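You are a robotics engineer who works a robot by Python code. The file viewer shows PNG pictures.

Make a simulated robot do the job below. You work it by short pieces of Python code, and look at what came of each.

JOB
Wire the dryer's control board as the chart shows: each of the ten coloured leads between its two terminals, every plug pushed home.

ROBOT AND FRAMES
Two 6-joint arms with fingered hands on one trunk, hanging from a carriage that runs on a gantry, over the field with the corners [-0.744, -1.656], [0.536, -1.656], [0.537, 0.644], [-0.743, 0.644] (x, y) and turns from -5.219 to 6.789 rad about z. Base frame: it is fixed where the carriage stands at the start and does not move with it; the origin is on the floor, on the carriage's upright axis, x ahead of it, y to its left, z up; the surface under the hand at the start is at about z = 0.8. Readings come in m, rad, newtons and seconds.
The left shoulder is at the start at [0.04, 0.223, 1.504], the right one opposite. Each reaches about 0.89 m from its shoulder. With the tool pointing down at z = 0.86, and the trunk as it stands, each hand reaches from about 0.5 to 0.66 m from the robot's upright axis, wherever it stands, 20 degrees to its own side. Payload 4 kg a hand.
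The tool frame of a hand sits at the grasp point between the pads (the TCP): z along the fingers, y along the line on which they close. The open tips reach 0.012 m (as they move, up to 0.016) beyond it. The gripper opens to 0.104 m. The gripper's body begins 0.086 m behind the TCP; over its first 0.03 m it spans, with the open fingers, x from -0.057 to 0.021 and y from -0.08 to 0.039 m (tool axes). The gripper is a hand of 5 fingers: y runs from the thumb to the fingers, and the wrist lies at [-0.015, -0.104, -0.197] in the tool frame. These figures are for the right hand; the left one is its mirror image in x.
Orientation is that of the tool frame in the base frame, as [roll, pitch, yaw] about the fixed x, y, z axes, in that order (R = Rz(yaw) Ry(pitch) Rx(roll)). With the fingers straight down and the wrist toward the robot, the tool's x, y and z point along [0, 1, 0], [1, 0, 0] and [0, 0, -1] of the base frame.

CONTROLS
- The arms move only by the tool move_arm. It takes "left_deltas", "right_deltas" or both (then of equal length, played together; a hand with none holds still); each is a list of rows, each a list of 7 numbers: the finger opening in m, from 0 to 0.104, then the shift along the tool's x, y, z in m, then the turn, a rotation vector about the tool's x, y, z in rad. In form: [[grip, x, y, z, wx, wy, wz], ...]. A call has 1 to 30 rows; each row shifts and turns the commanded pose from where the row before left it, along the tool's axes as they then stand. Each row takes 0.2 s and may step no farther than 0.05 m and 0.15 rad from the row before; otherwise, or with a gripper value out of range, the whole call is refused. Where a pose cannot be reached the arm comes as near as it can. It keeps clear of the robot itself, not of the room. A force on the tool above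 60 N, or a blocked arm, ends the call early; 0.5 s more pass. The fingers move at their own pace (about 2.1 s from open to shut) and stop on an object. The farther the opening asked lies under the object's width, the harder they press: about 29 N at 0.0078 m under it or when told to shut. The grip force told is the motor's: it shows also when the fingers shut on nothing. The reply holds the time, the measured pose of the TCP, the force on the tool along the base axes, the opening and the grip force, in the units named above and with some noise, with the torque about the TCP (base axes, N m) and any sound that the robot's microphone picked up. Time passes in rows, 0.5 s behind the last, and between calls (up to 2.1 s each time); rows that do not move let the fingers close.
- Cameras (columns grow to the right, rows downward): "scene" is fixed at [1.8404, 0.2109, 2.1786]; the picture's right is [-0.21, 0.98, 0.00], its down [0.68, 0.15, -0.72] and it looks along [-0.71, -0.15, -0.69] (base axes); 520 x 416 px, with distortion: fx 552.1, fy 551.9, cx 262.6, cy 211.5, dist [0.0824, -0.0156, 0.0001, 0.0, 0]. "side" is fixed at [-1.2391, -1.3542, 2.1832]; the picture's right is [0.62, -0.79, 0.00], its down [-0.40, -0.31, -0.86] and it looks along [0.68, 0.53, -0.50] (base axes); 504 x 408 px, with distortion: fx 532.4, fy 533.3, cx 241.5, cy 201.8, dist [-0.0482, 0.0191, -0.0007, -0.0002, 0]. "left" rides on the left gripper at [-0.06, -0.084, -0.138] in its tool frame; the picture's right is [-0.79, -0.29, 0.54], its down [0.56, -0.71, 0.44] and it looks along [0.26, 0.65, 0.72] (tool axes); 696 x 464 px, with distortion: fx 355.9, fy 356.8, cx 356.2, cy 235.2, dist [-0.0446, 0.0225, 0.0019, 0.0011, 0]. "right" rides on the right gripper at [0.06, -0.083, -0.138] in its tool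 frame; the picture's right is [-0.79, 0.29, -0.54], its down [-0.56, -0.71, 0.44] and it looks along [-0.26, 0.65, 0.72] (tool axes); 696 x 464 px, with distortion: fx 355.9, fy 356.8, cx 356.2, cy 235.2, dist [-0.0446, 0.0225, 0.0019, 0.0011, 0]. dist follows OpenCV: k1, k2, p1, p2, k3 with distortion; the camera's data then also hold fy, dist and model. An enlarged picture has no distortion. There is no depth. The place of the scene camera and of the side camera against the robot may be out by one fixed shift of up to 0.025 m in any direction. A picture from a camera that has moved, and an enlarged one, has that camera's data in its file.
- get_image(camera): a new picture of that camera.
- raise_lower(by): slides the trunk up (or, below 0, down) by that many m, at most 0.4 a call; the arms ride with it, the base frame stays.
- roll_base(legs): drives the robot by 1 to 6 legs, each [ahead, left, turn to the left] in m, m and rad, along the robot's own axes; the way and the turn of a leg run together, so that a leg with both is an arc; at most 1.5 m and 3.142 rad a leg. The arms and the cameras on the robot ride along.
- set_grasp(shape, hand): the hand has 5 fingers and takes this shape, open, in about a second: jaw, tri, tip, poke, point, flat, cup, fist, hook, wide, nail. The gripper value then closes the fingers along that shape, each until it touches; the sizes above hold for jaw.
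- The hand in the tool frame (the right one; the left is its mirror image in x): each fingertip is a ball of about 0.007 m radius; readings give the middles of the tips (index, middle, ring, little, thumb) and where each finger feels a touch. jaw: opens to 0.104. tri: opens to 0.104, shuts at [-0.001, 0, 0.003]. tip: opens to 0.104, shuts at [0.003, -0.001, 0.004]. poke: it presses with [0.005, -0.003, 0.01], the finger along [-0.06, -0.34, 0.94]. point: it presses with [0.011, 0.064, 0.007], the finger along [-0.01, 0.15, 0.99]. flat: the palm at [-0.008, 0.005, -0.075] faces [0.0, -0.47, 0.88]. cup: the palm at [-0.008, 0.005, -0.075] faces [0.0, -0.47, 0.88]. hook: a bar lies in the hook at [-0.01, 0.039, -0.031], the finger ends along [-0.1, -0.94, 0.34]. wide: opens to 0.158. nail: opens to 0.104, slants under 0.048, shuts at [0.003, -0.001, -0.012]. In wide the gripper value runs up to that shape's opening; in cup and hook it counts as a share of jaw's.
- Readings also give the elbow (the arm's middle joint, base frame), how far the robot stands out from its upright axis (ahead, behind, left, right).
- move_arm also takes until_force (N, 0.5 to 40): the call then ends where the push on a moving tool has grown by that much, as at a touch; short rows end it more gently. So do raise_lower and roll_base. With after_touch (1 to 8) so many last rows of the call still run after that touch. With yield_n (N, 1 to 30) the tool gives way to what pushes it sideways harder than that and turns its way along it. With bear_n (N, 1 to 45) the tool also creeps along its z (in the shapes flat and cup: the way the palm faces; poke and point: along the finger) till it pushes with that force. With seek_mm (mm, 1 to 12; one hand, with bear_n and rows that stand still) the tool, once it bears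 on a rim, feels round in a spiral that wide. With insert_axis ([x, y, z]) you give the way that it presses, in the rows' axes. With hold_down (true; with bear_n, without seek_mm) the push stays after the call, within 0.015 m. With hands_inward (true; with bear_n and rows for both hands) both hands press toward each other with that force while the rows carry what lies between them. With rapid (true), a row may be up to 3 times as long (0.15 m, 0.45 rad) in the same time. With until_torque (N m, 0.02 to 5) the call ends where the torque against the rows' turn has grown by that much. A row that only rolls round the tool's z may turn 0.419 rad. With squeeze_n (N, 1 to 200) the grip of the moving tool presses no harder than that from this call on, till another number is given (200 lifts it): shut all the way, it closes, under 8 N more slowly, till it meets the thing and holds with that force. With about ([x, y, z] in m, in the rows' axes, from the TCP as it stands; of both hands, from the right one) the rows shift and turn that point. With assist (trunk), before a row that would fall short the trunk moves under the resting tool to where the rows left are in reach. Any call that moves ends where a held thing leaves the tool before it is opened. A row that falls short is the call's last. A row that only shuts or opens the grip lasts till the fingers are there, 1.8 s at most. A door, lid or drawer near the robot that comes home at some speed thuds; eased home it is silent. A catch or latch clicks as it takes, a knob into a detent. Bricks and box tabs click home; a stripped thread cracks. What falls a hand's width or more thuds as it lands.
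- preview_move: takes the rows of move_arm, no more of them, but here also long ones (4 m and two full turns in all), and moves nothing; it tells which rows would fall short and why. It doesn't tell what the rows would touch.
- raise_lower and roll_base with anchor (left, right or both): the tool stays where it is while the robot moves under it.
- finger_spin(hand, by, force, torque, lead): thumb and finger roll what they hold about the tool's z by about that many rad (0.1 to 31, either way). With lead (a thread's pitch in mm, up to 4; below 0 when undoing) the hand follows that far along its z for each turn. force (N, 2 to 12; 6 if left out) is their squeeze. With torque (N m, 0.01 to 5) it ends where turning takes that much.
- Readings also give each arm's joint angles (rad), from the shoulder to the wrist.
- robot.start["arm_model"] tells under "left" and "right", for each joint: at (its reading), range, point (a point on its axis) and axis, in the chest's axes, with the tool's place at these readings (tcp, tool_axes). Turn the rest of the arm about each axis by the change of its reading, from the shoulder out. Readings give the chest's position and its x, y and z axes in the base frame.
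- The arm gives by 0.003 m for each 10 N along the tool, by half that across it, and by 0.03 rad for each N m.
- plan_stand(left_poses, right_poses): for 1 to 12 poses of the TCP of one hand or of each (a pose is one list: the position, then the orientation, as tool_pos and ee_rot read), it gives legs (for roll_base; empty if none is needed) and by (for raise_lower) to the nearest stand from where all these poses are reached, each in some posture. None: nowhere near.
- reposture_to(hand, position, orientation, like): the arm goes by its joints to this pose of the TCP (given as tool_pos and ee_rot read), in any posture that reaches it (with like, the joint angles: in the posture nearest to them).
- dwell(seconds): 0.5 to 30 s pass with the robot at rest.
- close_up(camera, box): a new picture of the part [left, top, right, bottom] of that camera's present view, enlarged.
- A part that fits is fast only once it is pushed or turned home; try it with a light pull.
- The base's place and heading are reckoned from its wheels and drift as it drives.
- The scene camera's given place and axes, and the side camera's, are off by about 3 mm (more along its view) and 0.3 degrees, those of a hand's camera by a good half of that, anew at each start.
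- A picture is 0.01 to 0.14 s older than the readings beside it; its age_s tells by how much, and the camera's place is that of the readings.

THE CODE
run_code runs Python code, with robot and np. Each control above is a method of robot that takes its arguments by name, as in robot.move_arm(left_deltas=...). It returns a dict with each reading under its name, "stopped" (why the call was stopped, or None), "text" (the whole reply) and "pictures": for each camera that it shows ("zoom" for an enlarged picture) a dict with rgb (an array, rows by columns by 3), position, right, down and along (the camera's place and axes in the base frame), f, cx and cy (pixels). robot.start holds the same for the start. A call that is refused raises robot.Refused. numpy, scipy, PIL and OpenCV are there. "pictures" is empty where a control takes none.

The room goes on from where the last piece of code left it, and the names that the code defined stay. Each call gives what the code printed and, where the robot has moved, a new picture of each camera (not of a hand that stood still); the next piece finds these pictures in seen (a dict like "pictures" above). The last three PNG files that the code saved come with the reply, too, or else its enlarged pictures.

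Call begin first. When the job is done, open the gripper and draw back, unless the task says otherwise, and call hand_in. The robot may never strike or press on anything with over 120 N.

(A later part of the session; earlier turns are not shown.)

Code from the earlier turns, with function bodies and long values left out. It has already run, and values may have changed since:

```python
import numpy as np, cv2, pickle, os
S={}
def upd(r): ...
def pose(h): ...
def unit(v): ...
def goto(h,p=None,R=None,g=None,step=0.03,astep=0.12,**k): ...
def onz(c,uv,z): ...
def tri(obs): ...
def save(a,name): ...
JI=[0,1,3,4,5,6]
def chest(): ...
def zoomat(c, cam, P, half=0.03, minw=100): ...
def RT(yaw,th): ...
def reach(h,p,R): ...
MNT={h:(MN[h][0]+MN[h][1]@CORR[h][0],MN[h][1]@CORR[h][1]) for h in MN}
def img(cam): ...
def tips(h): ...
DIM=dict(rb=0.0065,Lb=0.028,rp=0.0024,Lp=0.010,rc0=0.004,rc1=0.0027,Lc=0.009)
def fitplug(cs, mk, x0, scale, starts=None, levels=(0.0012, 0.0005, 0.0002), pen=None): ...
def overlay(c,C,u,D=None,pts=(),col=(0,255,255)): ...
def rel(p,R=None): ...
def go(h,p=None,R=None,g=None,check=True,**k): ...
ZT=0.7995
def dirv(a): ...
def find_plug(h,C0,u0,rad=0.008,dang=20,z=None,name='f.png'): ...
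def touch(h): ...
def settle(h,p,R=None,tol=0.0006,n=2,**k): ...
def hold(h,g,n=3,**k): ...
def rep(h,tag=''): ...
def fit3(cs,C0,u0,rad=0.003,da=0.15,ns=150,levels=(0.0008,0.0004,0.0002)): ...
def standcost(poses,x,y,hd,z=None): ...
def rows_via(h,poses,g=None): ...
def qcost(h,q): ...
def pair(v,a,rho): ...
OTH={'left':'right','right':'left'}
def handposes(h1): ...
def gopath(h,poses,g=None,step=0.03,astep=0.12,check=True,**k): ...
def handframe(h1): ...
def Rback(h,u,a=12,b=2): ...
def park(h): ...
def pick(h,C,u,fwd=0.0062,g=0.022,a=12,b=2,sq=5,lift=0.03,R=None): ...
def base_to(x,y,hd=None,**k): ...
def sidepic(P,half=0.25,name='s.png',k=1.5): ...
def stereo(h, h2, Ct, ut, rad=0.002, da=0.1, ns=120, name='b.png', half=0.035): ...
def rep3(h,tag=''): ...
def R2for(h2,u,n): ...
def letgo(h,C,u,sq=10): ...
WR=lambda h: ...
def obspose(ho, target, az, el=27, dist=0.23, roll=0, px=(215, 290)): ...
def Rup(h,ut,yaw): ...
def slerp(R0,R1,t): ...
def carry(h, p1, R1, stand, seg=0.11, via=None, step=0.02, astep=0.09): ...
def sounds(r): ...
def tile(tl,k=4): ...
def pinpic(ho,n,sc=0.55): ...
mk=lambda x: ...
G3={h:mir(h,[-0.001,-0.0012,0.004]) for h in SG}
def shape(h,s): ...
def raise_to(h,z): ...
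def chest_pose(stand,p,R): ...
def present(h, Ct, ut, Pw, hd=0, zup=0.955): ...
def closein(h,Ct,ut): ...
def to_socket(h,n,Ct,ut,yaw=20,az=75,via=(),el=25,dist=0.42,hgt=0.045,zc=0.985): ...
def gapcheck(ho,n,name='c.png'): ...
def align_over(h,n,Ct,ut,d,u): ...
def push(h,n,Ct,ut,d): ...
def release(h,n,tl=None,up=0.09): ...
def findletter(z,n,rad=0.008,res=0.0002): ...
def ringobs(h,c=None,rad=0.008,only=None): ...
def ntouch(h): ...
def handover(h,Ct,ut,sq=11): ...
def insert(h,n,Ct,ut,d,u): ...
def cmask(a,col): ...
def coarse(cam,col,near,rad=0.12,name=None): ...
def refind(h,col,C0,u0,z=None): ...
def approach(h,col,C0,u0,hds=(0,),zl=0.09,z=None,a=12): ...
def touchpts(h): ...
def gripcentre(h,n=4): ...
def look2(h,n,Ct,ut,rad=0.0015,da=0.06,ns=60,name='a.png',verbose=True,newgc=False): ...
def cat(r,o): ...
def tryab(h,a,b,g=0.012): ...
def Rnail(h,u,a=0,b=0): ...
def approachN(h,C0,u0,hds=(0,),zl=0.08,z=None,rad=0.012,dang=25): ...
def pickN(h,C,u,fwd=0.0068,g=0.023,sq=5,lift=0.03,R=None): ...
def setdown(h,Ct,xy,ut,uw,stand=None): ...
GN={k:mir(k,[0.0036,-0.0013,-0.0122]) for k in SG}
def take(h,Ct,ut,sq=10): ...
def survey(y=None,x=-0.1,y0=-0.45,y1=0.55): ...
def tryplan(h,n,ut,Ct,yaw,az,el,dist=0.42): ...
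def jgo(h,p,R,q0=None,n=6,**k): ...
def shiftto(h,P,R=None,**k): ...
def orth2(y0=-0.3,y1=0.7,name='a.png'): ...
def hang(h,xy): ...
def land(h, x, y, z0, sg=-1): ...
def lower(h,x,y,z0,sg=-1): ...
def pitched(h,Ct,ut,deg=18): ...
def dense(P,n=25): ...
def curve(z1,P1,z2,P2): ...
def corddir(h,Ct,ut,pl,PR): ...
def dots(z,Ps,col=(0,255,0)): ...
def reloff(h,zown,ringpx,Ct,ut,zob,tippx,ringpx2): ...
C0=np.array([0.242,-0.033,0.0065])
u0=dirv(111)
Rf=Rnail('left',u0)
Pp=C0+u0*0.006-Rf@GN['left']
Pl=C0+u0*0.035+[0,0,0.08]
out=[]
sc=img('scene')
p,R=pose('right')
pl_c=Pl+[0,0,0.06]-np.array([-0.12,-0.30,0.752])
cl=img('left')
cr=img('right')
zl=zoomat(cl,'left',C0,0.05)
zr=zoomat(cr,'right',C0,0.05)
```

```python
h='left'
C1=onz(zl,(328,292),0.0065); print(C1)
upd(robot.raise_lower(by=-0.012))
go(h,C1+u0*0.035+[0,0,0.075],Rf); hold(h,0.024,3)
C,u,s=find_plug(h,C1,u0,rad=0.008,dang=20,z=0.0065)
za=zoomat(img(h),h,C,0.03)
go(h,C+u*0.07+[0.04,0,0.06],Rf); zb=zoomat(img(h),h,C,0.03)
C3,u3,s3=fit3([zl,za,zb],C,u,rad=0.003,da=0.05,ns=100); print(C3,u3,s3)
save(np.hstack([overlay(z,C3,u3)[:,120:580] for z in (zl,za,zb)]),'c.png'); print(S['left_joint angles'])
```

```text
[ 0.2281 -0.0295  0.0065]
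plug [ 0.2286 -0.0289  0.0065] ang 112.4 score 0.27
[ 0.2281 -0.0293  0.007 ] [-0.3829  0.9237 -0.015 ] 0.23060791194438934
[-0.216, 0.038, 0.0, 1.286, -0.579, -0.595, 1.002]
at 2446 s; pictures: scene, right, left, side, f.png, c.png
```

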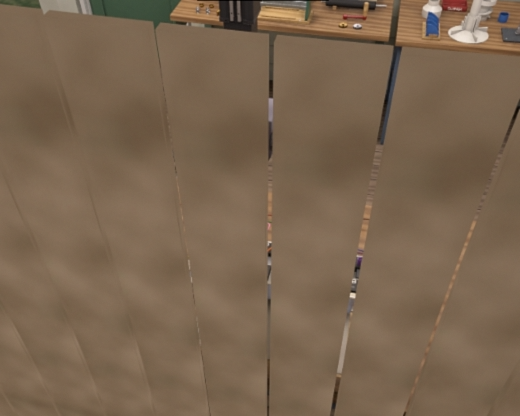

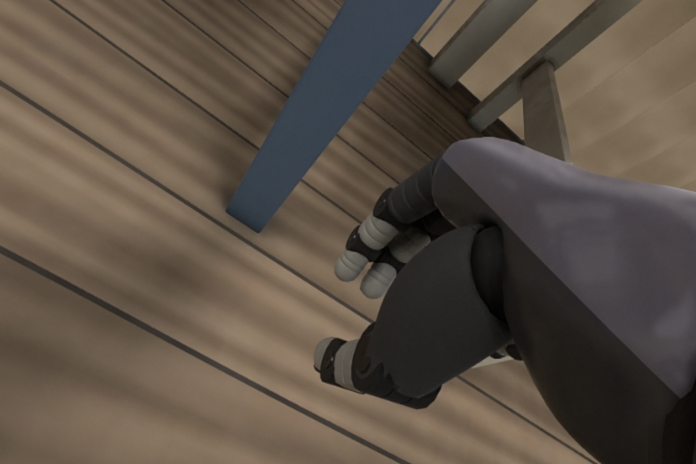

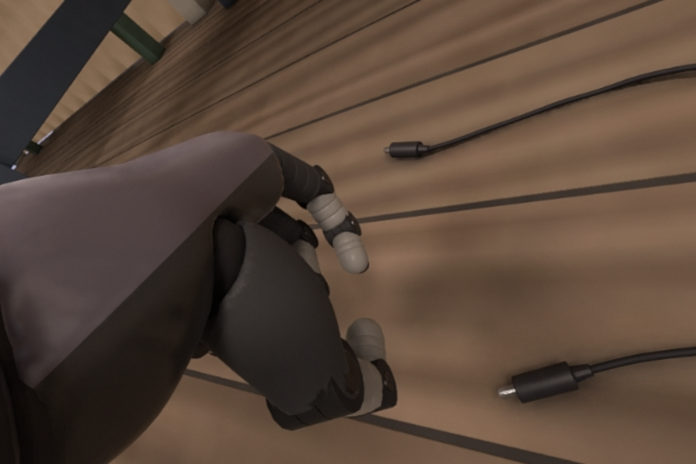

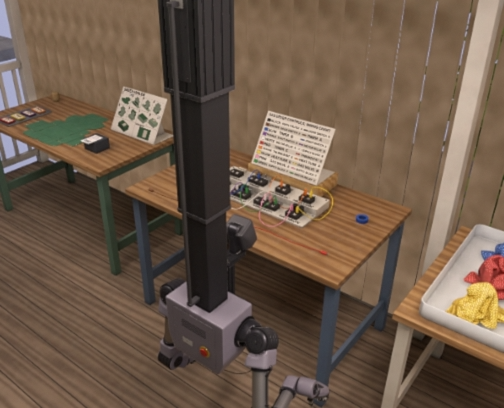

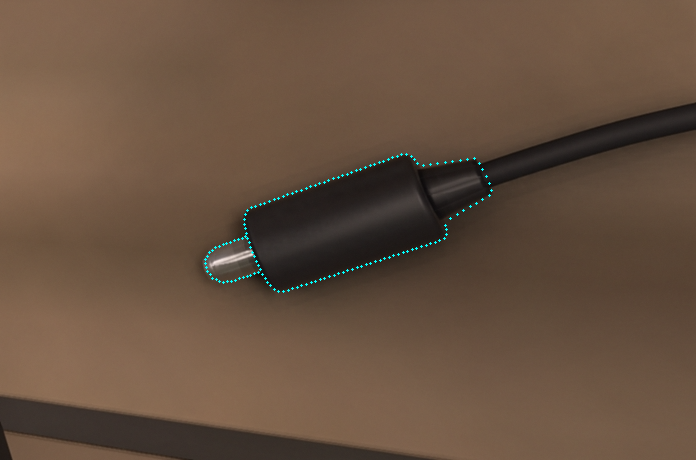

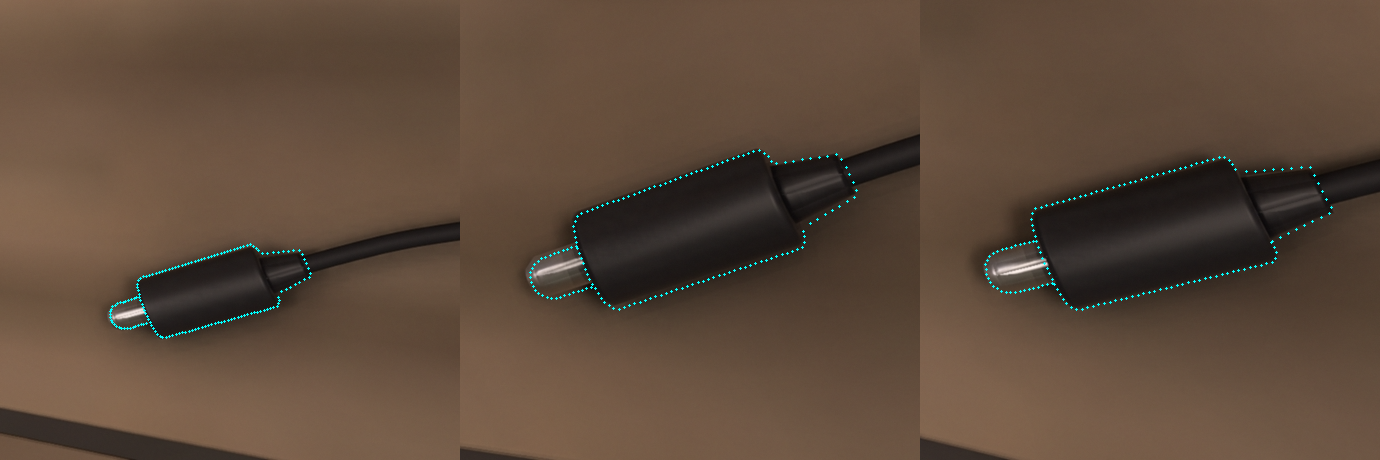

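```python
C=np.r_[C3[:2],0.0066]; u=unit(u3*[1,1,0]); R=Rnail(h,u); P=C+u*0.0055-R@GN[h]
go(h,P+[0,0,0.04],R); ok,t=reach(h,P+[0,0,-0.003],R); print(t); assert ok
Ct,ut=pickN(h,C,u,fwd=0.0055,sq=6)
p,R=pose(h); save(overlay(zoomat(img(h),h,p+R@Ct,0.03),p+R@Ct,R@ut),'c.png'); print(S['left_joint angles'])
```

```text
every row is in reach
down: off [-0.2  0.7  1.3] touch [[-0.01, 0.0136, -0.0047], -, -, -, -] stop True
shut t 2455.4 w 0.0084 gf 5.5 F [-2.1, 0.0, 4.8] tips [ -6.6   8.  -11.7  -0.5 -13.7 -13.7] touch [[-0.0056, 0.0049, -0.0101], -, -, -, [-0.0027, -0.0095, -0.0115]] 
Ct [ -9.6  -2.3 -12.2]
lift t 2456.8 w 0.0078 gf 5.4 F [-0.4, 0.2, 0.9] tips [ -7.5   8.9 -11.6  -0.1 -13.7 -13.4] touch [[-0.0059, 0.0042, -0.0118], -, -, -, [-0.0024, -0.0086, -0.0118]] 
[-0.201, -0.054, 0.0, 1.063, -0.963, -0.48, 1.37]
at 2457 s; pictures: scene, left, side, c.png
```

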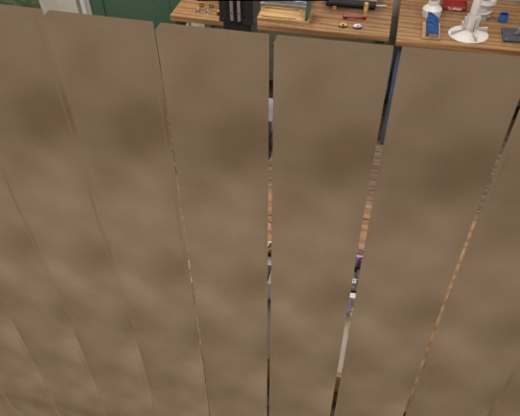

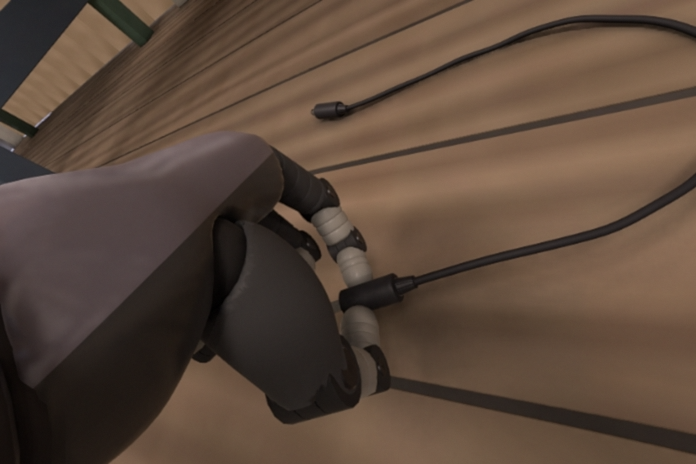

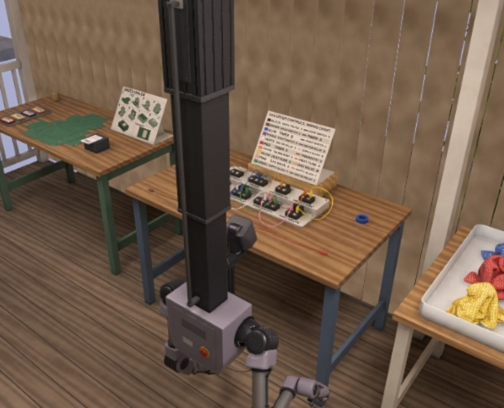

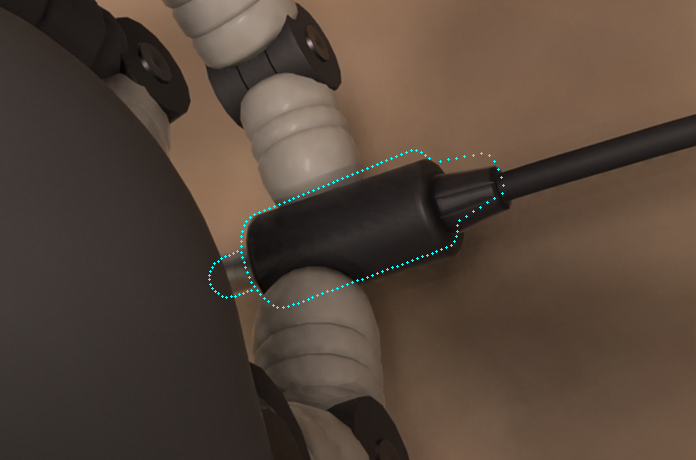

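```python
p,R=pose(h); go(h,[p[0],p[1],0.12],R,step=0.01)
Rh=Rnail(h,dirv(90)); go(h,rel([0.38,0.30,-0.56]),Rh,step=0.01,astep=0.06)
base_to(-0.28,-0.55,0); rep(h)
r=upd(robot.raise_lower(by=0.20)); rep(h); print(pose(h)[0])
r=upd(robot.raise_lower(by=0.14,until_force=10)); rep(h); print(pose(h)[0],chest()[0],S['stands out'])
sidepic([0.1,-0.25,0.3],0.4)
```

```text
t 2464.8 w 0.0078 gf 5.7 F [0.9, -0.3, 0.3] tips [ -7.5   8.9 -11.6  -0.1 -13.7 -13.4] touch [[-0.005, 0.0042, -0.0112], -, -, -, [-0.0015, -0.0076, -0.0123]] 
 t 2467.7 w 0.0078 gf 6.3 F [0.2, -0.7, -0.2] tips [ -6.9   8.6 -12.2  -1.2 -14.  -12.1] touch [[-0.0049, 0.0032, -0.0122], -, -, -, [-0.0011, -0.0085, -0.0122]] 
[ 0.102  -0.2486  0.3891]
 t 2477.1 w 0.0079 gf 6.3 F [0.9, -1.3, 0.5] tips [ -6.9   8.6 -12.2  -0.3 -13.4 -14.1] touch [[-0.0047, 0.0041, -0.0118], -, -, -, [-0.001, -0.0074, -0.0123]] 
[ 0.1012 -0.2482  0.5312] [-0.2779 -0.5489  1.0884] [0.434, 0.19, 0.364, 0.408]
at 2478 s; pictures: scene, right, left, side, s.png
```

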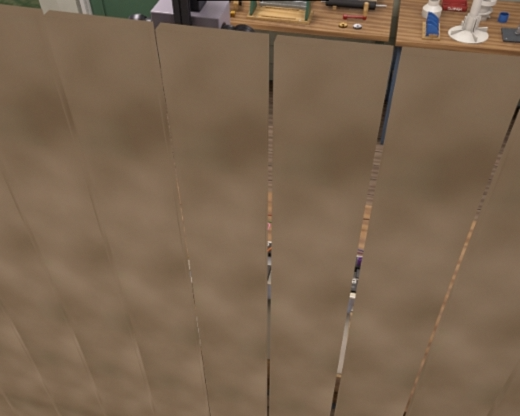

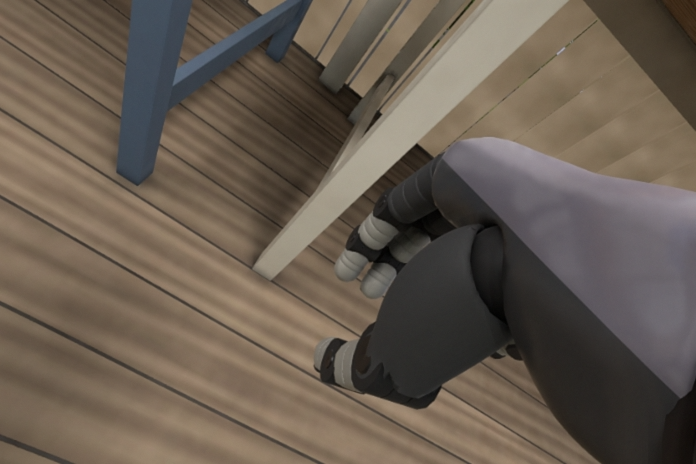

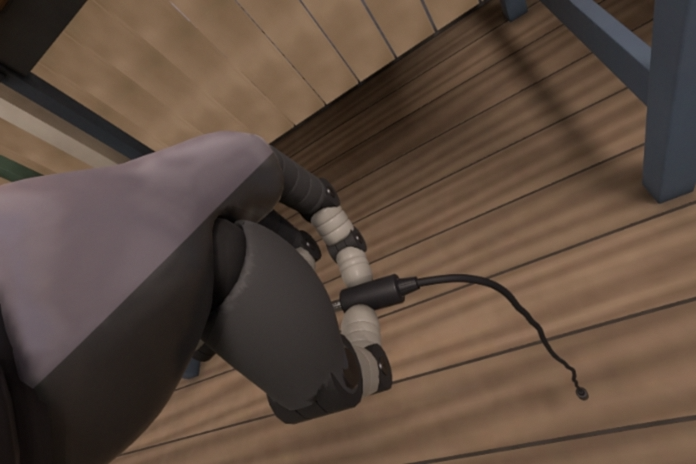

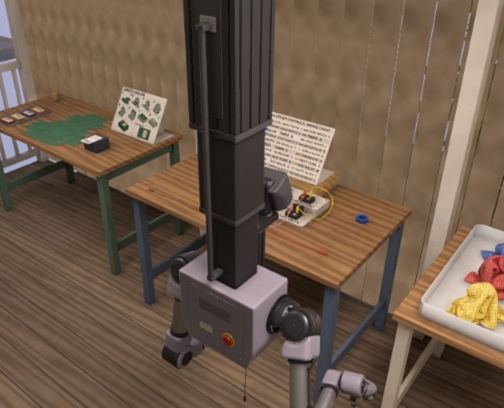

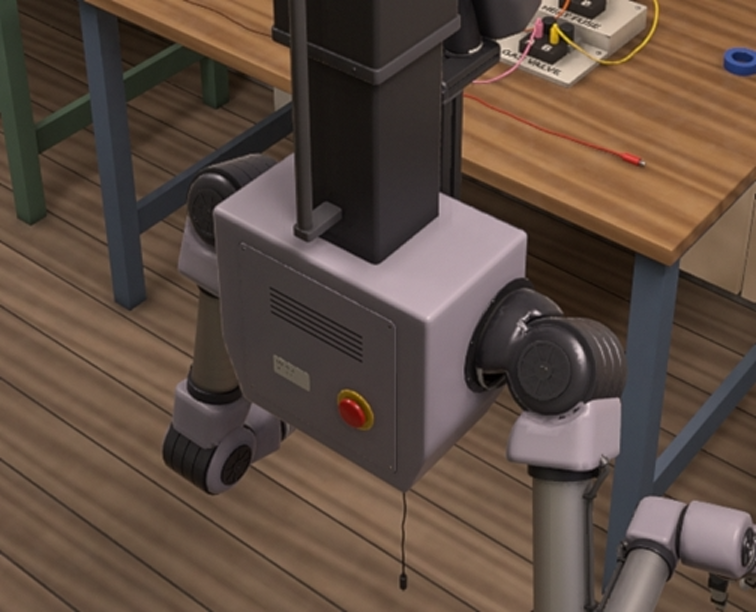

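```python
print('laundry table leg',onz(img('right'),(265,272),0).round(2))
for by in (0.23,0.225):
    r=upd(robot.raise_lower(by=by,until_force=10)); print(chest()[0],pose(h)[0],r['stopped']); assert not r['stopped']
rep(h)
park('right')
go(h,rel([0.49,0.30,-0.235]),Rh,step=0.005); upd(robot.dwell(seconds=2)); rep(h); print(pose(h)[0],S['left_joint angles'])
tl=[]
for i in range(3): tl.append(img('left')['rgb'][:,348:]); upd(robot.dwell(seconds=0.5))
save(np.hstack(tl),'c.png')
```

```text
laundry table leg [ 0.34 -0.91  0.  ]
[-0.2763 -0.5483  1.3191] [ 0.101  -0.2489  0.7595] None
[-0.2769 -0.5485  1.5432] [ 0.1013 -0.2491  0.9836] None
 t 2507.5 w 0.0074 gf 5.4 F [-1.0, 0.0, 0.3] tips [ -6.7   8.6 -10.8  -0.5 -13.8 -13.9] touch [[-0.0053, 0.0041, -0.012], -, -, -, [-0.0007, -0.0084, -0.012]] 
 t 2528.4 w 0.0071 gf 5.8 F [-0.3, -0.8, 0.6] tips [ -7.4   7.8 -11.5   0.3 -14.5 -12.6] touch [[-0.0049, 0.0034, -0.0122], -, -, -, [-0.0013, -0.0085, -0.0117]] 
[ 0.2127 -0.2462  1.3102] [0.449, 0.042, 0.0, 2.192, -0.094, -2.002, 0.134]
at 2531 s; pictures: scene, right, left, side, c.png
```

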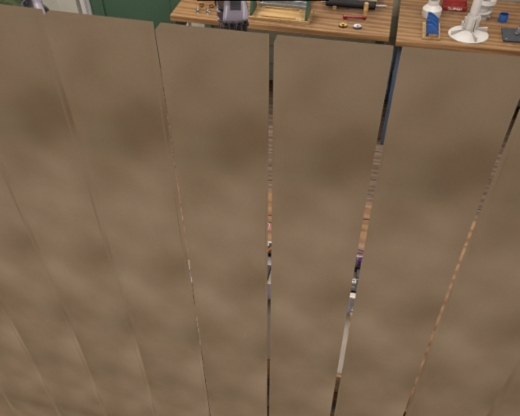

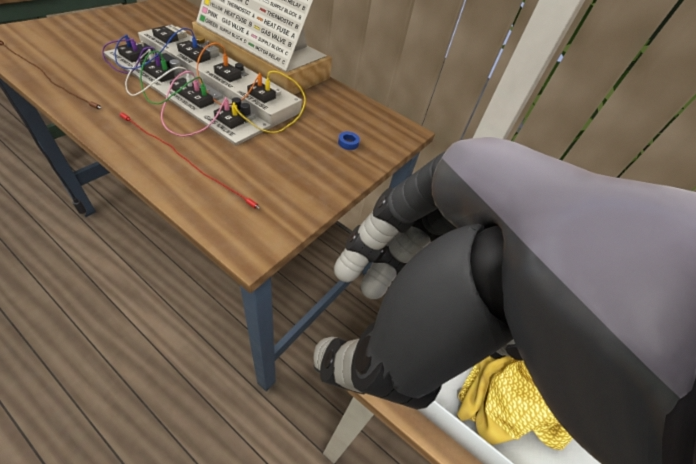

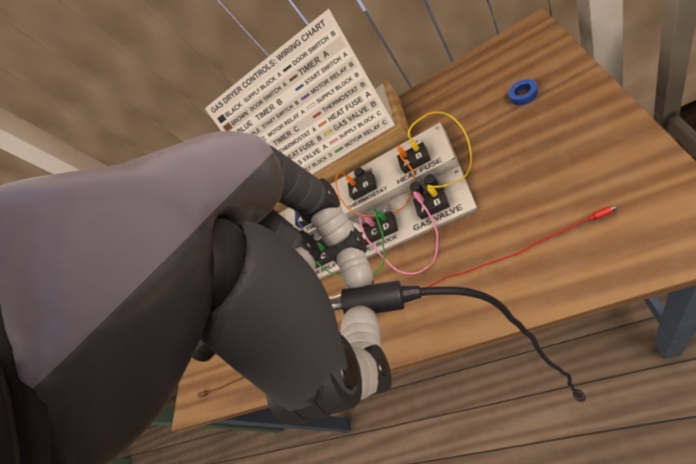

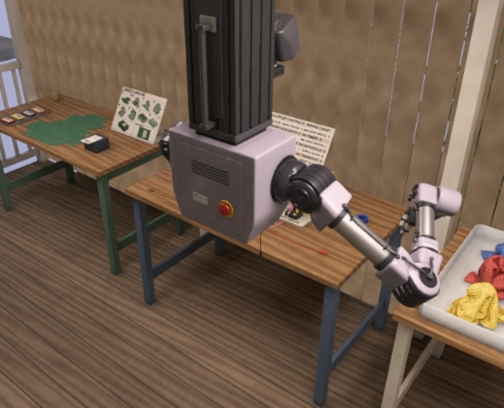

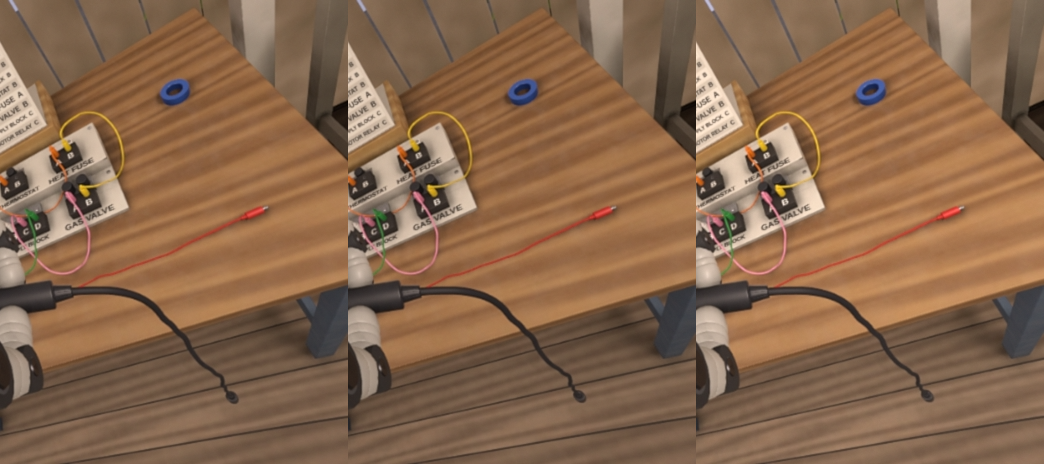

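```python
T,e=tri([(seen['left'],(579,395)),(seen['right'],(78,208))]); p,R=pose(h); off=T-p; print(T,e,off)
z0=ZT+0.022-off[2]; assert p[2]-z0>0.03
go(h,rel([0.57,0.26,-0.235]),Rh,step=0.005)
c=chest()[0]; x=0.525-off[0]
base_to(x-0.57,-0.60,0,until_force=10); upd(robot.dwell(seconds=2)); rep(h); print(pose(h)[0],z0)
p,R=pose(h); go(h,[x,-0.335,z0+0.014],R,step=0.004); upd(robot.dwell(seconds=2))
gopath(h,[(np.array([x,-0.31,z0+0.006]),R),(np.array([x,-0.20,z0-0.016]),R)],step=0.004)
save(np.hstack([zoomat(img(k),k,np.array([0.52,-0.29,0.82]),0.09)['rgb'] for k in ('left','right')]),'c.png')
```

```text
[ 0.2045 -0.3029  0.8728] [0.0015 0.0015] [-0.0082 -0.0567 -0.4374]
 t 2545.5 w 0.0073 gf 5.9 F [0.0, 0.0, -0.7] tips [ -7.4   7.8 -11.5   0.1 -14.1 -12.3] touch [[-0.005, 0.0032, -0.0123], -, -, -, [-0.0008, -0.0094, -0.0119]] 
[ 0.5337 -0.3353  1.3073] 1.2588928627783131
at 2558 s; pictures: scene, right, left, side, c.png
```

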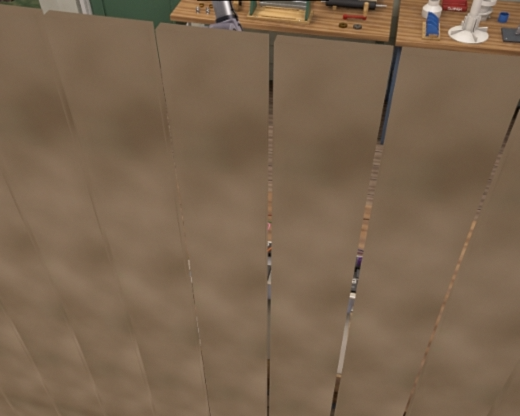

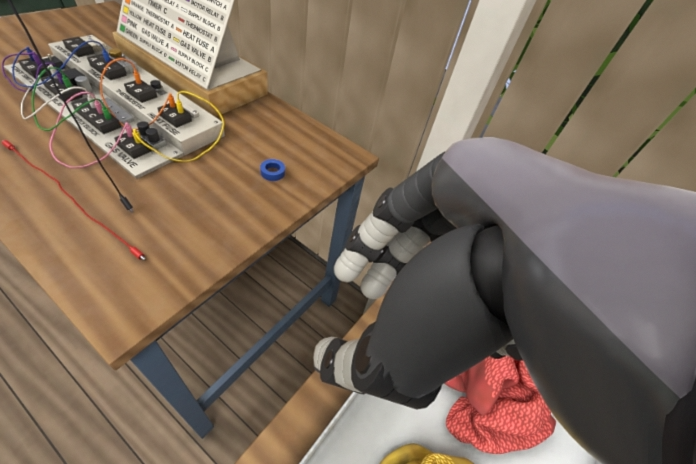

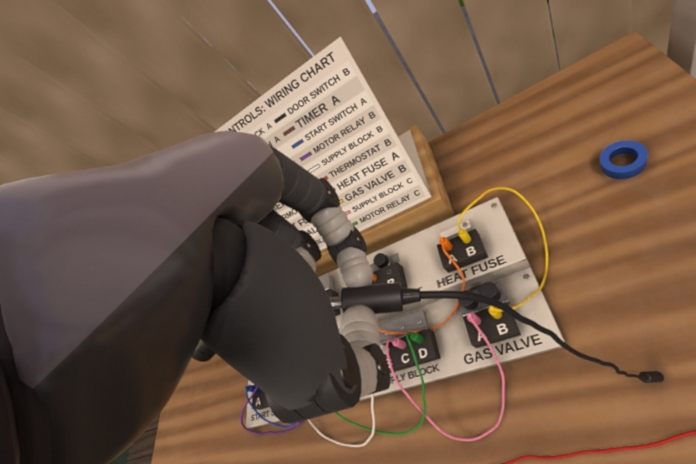

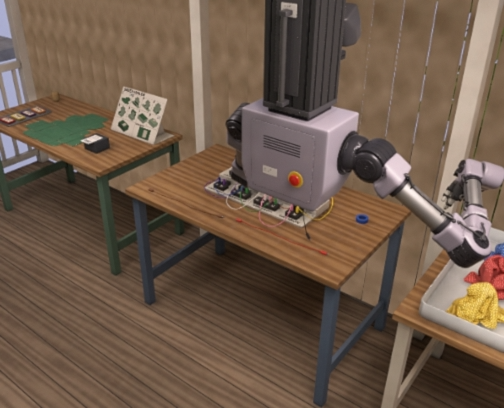

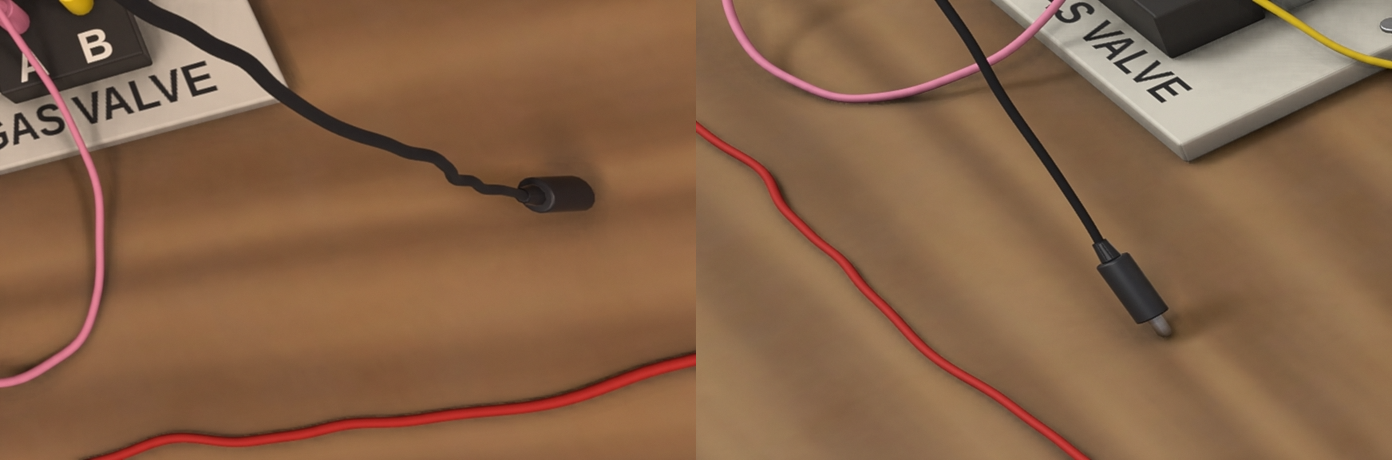

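```python
lower(h,0.525,-0.33,z0,sg=1); rep(h)
Ct,ut=pitched(h,Ct,ut,15); print(ut)
Ct,ut=present(h,Ct,ut,(0.48,0.04))
```

```text
[-0.0413 -0.414   1.3572] [ 0.5248 -0.01    0.9903]
 t 2571.4 w 0.0072 gf 6.1 F [0.1, -0.9, -0.4] tips [ -7.4   7.8 -11.5   0.4 -14.1 -12.1] touch [[-0.0045, 0.0041, -0.0111], -, -, -, [-0.0006, -0.0079, -0.0122]] 
[ 0.9439  0.2044 -0.2592]
presented t 2588.4 w 0.0071 gf 5.9 F [-0.3, -0.8, 0.2] tips [ -7.4   7.8 -11.5  -0.8 -14.1 -12.5] touch [[-0.0044, 0.004, -0.0114], -, -, -, [-0.0011, -0.0079, -0.0119]] 
stereo Ct [-8.1 -2.7 -7. ] ut [0.912 0.409 0.019] cam2 shift 0.8 score 0.25
at 2593 s; pictures: scene, right, left, side, a.png
```

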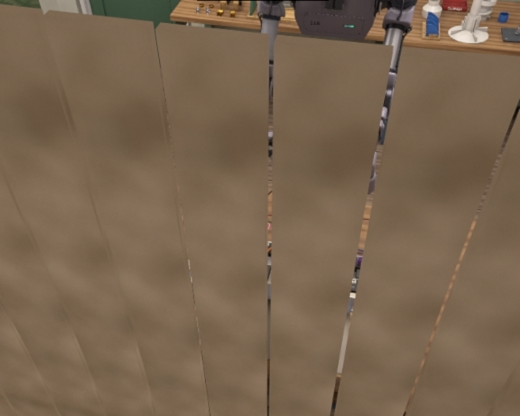

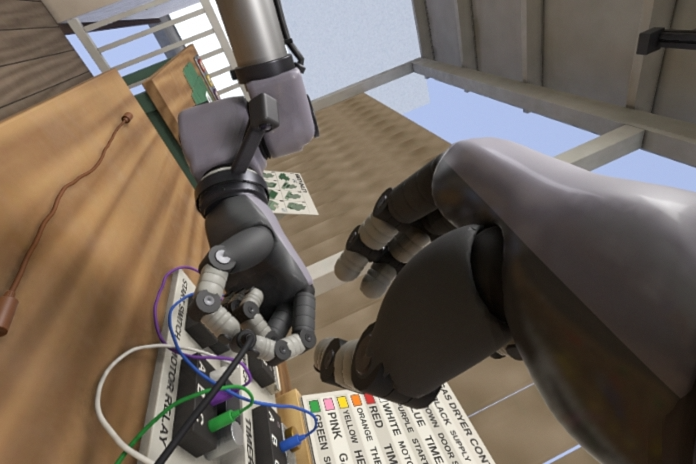

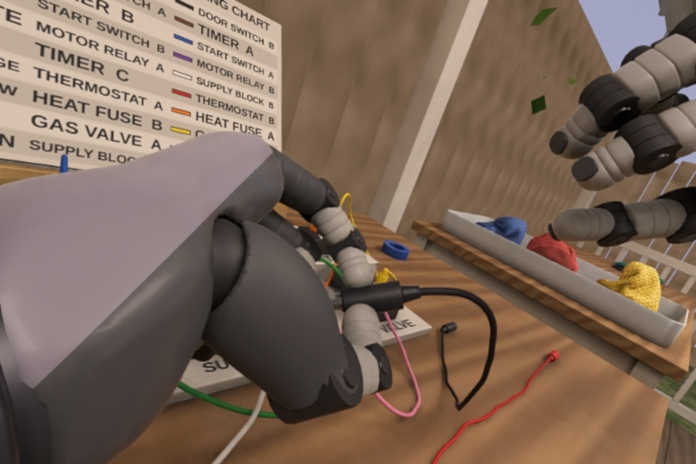

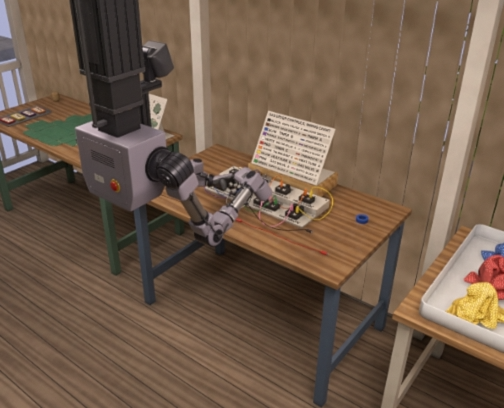

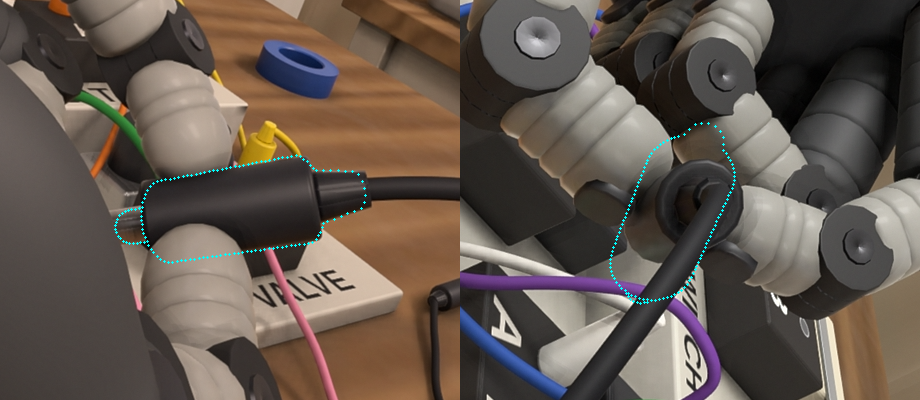

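```python
src='''
def pinchline(h,n=4):
    L=[]
    for i in range(n):
        upd(robot.dwell(seconds=0.5)); v=touchpts(h)
        if v and v[0] is not None and v[4] is not None: L.append([v[0],v[4]])
    X=np.mean(L,0); return X.mean(0),unit(X[0]-X[1])
PL={}
def stereoP(h,h2,Ct,ut,rad=0.002,da=0.1,ns=120,name='b.png',half=0.035):
    # as stereo, with the plug's axis held near the line between the two touches
    G,n=PL[h]
    p,R=pose(h); C,u=p+R@Ct,R@ut; Gw,nw=p+R@G,R@n
    z1=zoomat(img(h),h,C,half); Rc=R@MNT[h][1]; z1.update(position=p+R@MNT[h][0],right=Rc[:,0],down=Rc[:,1],along=Rc[:,2])
    z2=zoomat(img(h2),h2,C,half); o2=np.array(z2['position'])
    e1=unit(u-nw*(u@nw)); e2=np.cross(nw,e1); e=unit(np.cross(C-z1['position'],C-o2)); s0=(C-Gw)@e1
    def mk(x):
        z2['position']=o2+e*x[5]; v=unit(e1*np.cos(x[3])+e2*np.sin(x[3])+nw*x[4]); return Gw+v*(s0+x[0])+np.cross(nw,v)*x[1]+nw*x[2],v,DIM
    pen=lambda x:0.002*(x[5]/0.001)**2+0.006*(x[1]**2+x[2]**2)/0.001**2+0.004*(x[4]/0.06)**2
    rs=np.random.RandomState(1); starts=[np.zeros(6)]+[np.r_[rs.uniform(-rad,rad),rs.uniform(-0.0008,0.0008,2),rs.uniform(-da,da),rs.uniform(-0.05,0.05),rs.uniform(-0.0015,0.0015)] for i in range(ns)]
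    x,s=fitplug([z1,z2],mk,np.zeros(6),[.001,.0005,.0005,.05,.03,.001],starts,levels=(0.0005,0.0003,0.0002),pen=pen)
    C,u,_=mk(x)
    print('stereoP Ct',(R.T@(C-p)*1000).round(1),'ut',(R.T@u).round(3),'cam2 shift %.1f score %.2f'%(x[5]*1000,s))
    if name: save(np.hstack([bright(overlay(z1,C,u))[30:430,120:580],bright(overlay(z2,C,u))[30:430,120:580]]),name)
    return R.T@(C-p),R.T@u,C-e*x[5],u
def bright(a,g=0.65): return (255*(a/255.)**g).astype(np.uint8)
'''
exec(src); open('lib44.py','w').write(src)
PL[h]=pinchline(h); print(PL[h])
N,e=tri([(seen['left'],(420,292)),(seen['right'],(251,338))]); p,R=pose(h); Nt=R.T@(N-p); u1=unit(PL[h][0]-Nt); print(Nt,e,u1,np.linalg.norm(PL[h][0]-Nt))
Ct,ut,_,_=stereoP(h,'right',Nt+u1*0.0212,u1,rad=0.002,da=0.2,ns=300,name='a.png')
```

```text
(array([-0.0033, -0.0023, -0.0107]), array([-0.2584,  0.9634, -0.0721]))
[-0.0274 -0.0071 -0.0002] [0.0006 0.0006] [ 0.9011  0.1808 -0.3941] 0.02675718584949765
stereoP Ct [-7.6 -3.2 -7.9] ut [ 0.864  0.275 -0.422] cam2 shift -0.5 score 0.32
at 2596 s; pictures: scene, side, a.png
```

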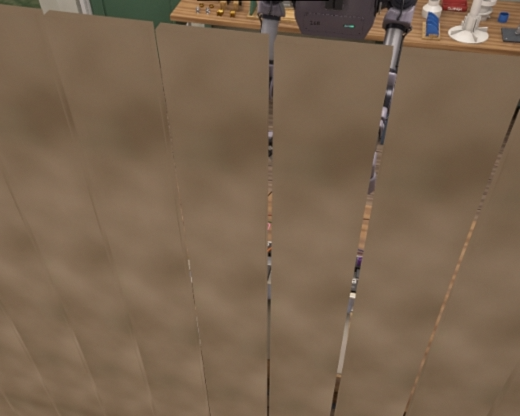

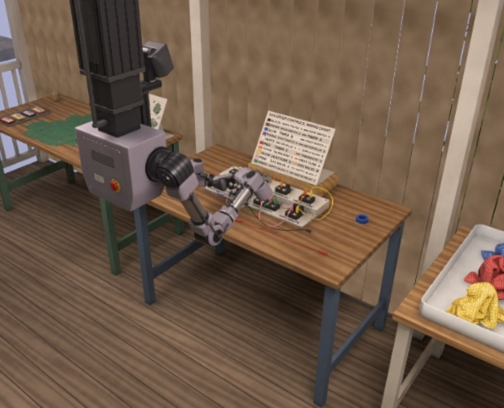

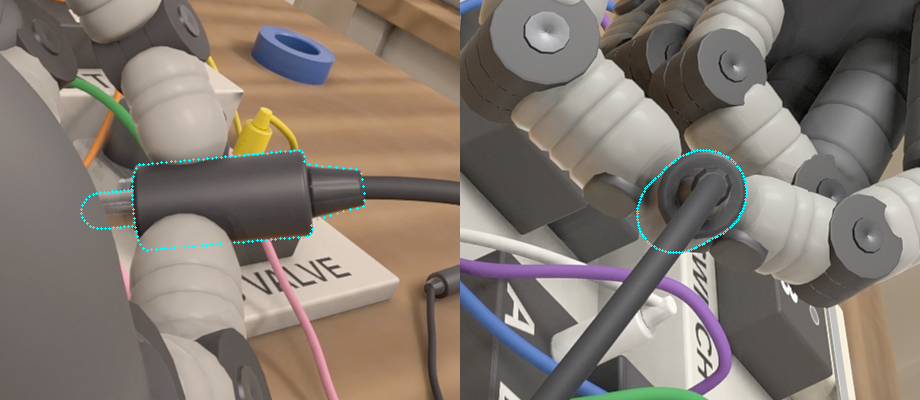

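```python
src='''
stereo0=stereo
def stereo(h,h2,Ct,ut,rad=0.002,da=0.1,ns=120,name='b.png',half=0.035):
    if S[h+'_shape']=='nail':
        PL[h]=pinchline(h,3); return stereoP(h,h2,Ct,ut,rad=min(rad,0.002),da=da,ns=ns,name=name,half=half)
    return stereoG(h,h2,Ct,ut,ns=ns,name=name,half=half)
def stereoG(h,h2,Ct,ut,ns=200,name='b.png',half=0.035):
    # three-finger grip: the axis is held near the middle of the touches
    G=gripcentre(h); p,R=pose(h); u=R@ut; C=p+R@Ct; Gw=p+R@G; s0=(C-Gw)@u
    z1=zoomat(img(h),h,C,half); Rc=R@MNT[h][1]; z1.update(position=p+R@MNT[h][0],right=Rc[:,0],down=Rc[:,1],along=Rc[:,2])
    z2=zoomat(img(h2),h2,C,half); o2=np.array(z2['position'])
    a=unit(np.cross(u,[0.3,0.5,0.81])); b=np.cross(u,a); e=unit(np.cross(C-z1['position'],C-o2))
    def mk(x):
        z2['position']=o2+e*x[5]; v=unit(u+a*x[3]+b*x[4]); return Gw+v*(s0+x[0])+a*x[1]+b*x[2],v,DIM
    pen=lambda x:0.002*(x[5]/0.001)**2+0.006*(x[1]**2+x[2]**2)/0.001**2+0.003*(x[3]**2+x[4]**2)/0.08**2+0.001*(x[0]/0.001)**2
    rs=np.random.RandomState(1); starts=[np.zeros(6)]+[np.r_[rs.uniform(-0.002,0.002),rs.uniform(-0.0008,0.0008,2),rs.uniform(-0.12,0.12,2),rs.uniform(-0.0015,0.0015)] for i in range(ns)]
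    x,s=fitplug([z1,z2],mk,np.zeros(6),[.001,.0005,.0005,.04,.04,.001],starts,levels=(0.0005,0.0003,0.0002),pen=pen)
    C,u,_=mk(x)
    print('stereoG G',(G*1000).round(1),'Ct',(R.T@(C-p)*1000).round(1),'ut',(R.T@u).round(3),'cam2 shift %.1f score %.2f'%(x[5]*1000,s))
    if name: save(np.hstack([bright(overlay(z1,C,u))[30:430,120:580],bright(overlay(z2,C,u))[30:430,120:580]]),name)
    return R.T@(C-p),R.T@u,C-e*x[5],u
'''
exec(src); open('lib45.py','w').write(src)
Ct,ut=present(h,Ct,ut,(0.48,0.04))
closein(h,Ct,ut)
Ct,ut,C,u=stereo(h,'right',Ct,ut,da=0.12,ns=200,name='b.png')
```

```text
presented t 2597.6 w 0.0077 gf 6.0 F [0.0, 0.7, -0.8] tips [ -7.4   7.8 -11.5  -0.6 -13.8 -14. ] touch [[-0.0049, 0.0043, -0.0114], -, -, -, [-0.0012, -0.0076, -0.0102]] 
stereoP Ct [-7.1 -2.6 -7. ] ut [ 0.852  0.24  -0.466] cam2 shift -0.7 score 0.28
stereoP Ct [-7.4 -2.7 -7.2] ut [ 0.797  0.146 -0.586] cam2 shift 1.0 score 0.24
at 2605 s; pictures: scene, right, left, side, a.png, b.png
```

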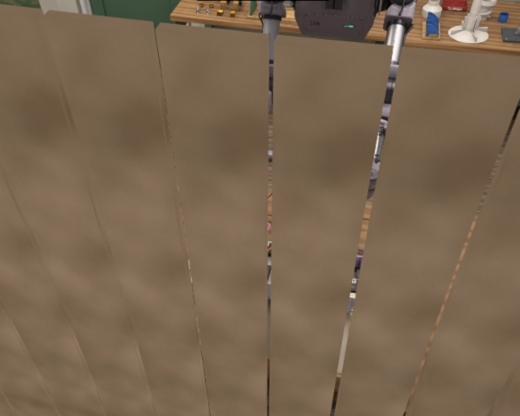

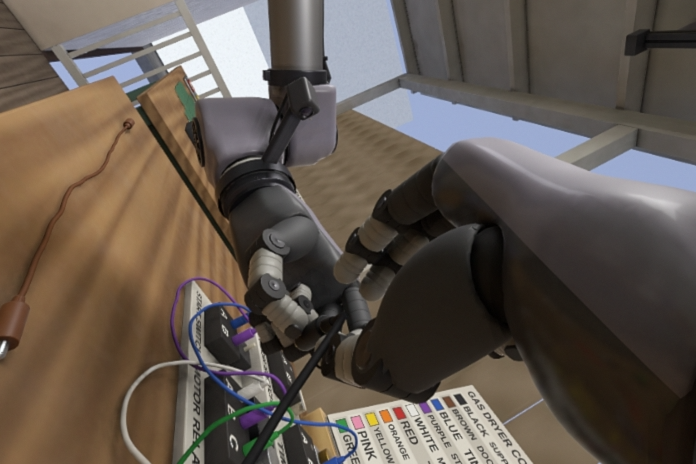

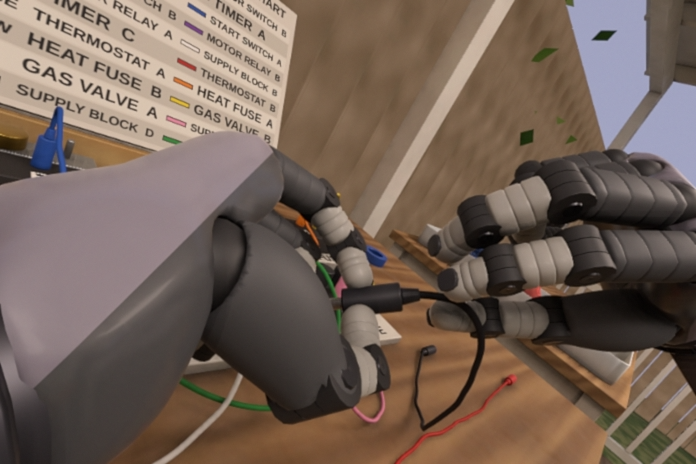

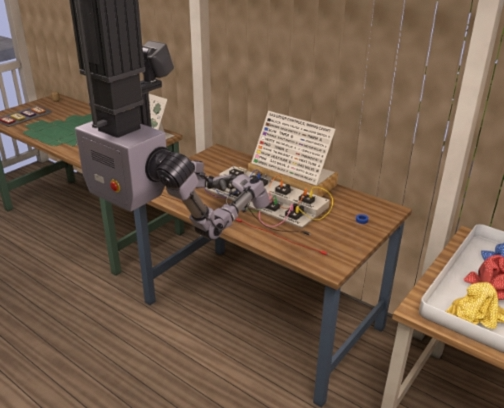

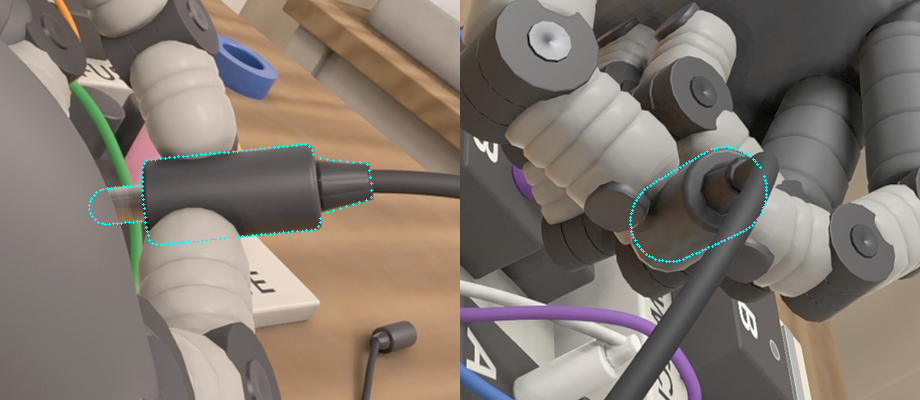

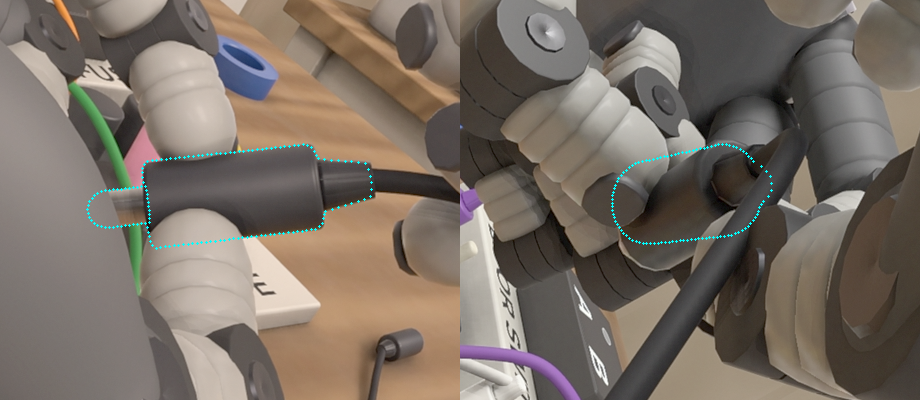

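```python
Ct=np.array([-0.0073,-0.0029,-0.0074]); ut=unit([0.858,0.257,-0.444])
def show2(h,Ct,ut,name='a.png',sh=np.zeros(3)):
    h2=OTH[h]; p,R=pose(h); C,u=p+R@Ct,R@ut
    z1=zoomat(img(h),h,C,0.028); Rc=R@MNT[h][1]; z1.update(position=p+R@MNT[h][0],right=Rc[:,0],down=Rc[:,1],along=Rc[:,2])
    z2=zoomat(img(h2),h2,C,0.028)
    save(np.hstack([bright(overlay(z1,C,u),0.55),bright(overlay(z2,C+sh,u),0.55)]),name); return z1,z2
z1,z2=show2(h,Ct,ut); rep(h)
```

```text
t 2604.9 w 0.0077 gf 6.0 F [0.1, -0.6, 0.1] tips [ -7.4   7.8 -11.5  -0.6 -13.8 -14. ] touch [[-0.0054, 0.0044, -0.0107], -, -, -, [-0.0026, -0.0078, -0.0099]]
at 2605 s; pictures: a.png
```

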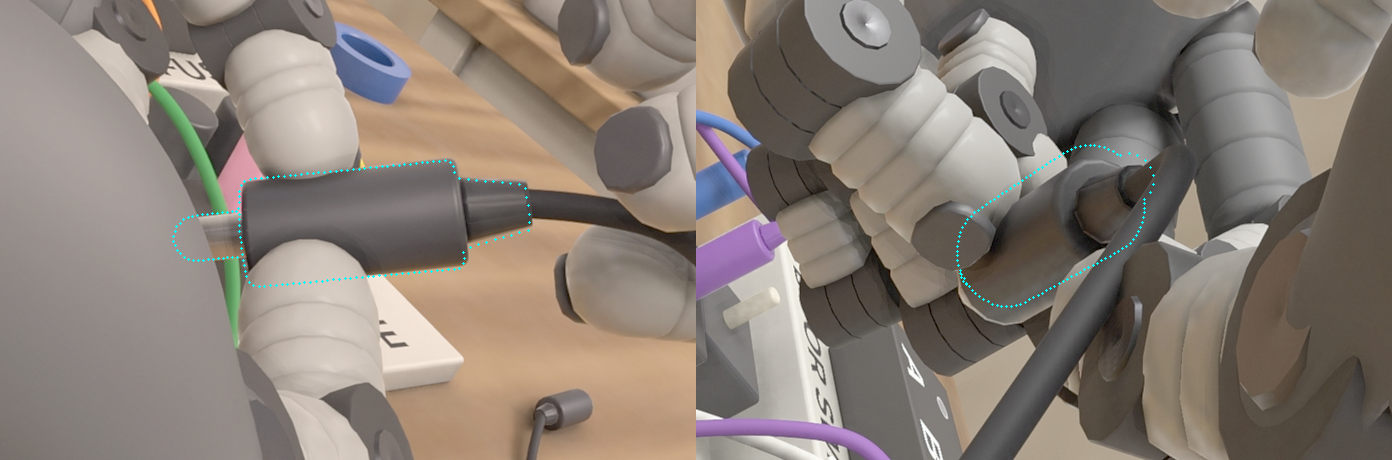

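```python
p,R=pose(h); C,u=p+R@Ct,R@ut; D=(C-z2['position'])@z2['along']
sh=(np.array(z2['right'])*4+np.array(z2['down'])*15)*D/z2['f']; print(sh*1000)
def take2(h,C,u,s2=0.009):
    h2=OTH[h]; p,R=pose(h); T=tips(h); n=R@unit(T[0]-T[4])
    R2=R2for(h2,u,n); p2=C-u*s2-R2@G3[h2]
    goto(h2,p2-u*0.008,R2,step=0.004); settle(h2,p2-u*0.008,R2,n=3)
    r=goto(h2,p2,R2,step=0.002,until_force=1.5); e=R2.T@(pose(h2)[0]-p2); print('in',(e*1000).round(1),touch(h2))
    if np.linalg.norm(e)>0.003: raise RuntimeError('taker is off')
    if ntouch(h2)>0: raise RuntimeError('taker touches something before it shuts')
    r=hold(h2,0.0,4,squeeze_n=8); rep3(h2,'shut')
Cw=C+sh*0.8; take2(h,Cw,u); rep(h)
z1,z2=show2(h,Ct,ut,sh=sh)
```

```text
[ 1.5646 -1.001  -0.3786]
in [-0.6 -1.3  0.2] None
shut t 2611.3 w 0.0021 gf 8.3 F [-1.2, -0.7, 0.8] tips [  5.8  10.7   3.5 -10.2   2.2   2.9   0.1 -11.1   3.1] touch [[0.0038, 0.0062, 0.0044], [-0.0044, 0.0011, 0.0046], -, -, [0.0002, -0.0051, 0.0037]] 
 t 2611.3 w 0.0076 gf 5.1 F [0.4, 0.7, -1.9] tips [ -7.4   7.8 -11.5   0.2 -13.9 -12.9] touch [[-0.0063, 0.0043, -0.0098], -, -, -, [-0.0017, -0.0076, -0.0098]]
at 2612 s; pictures: scene, right, side, a.png
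```

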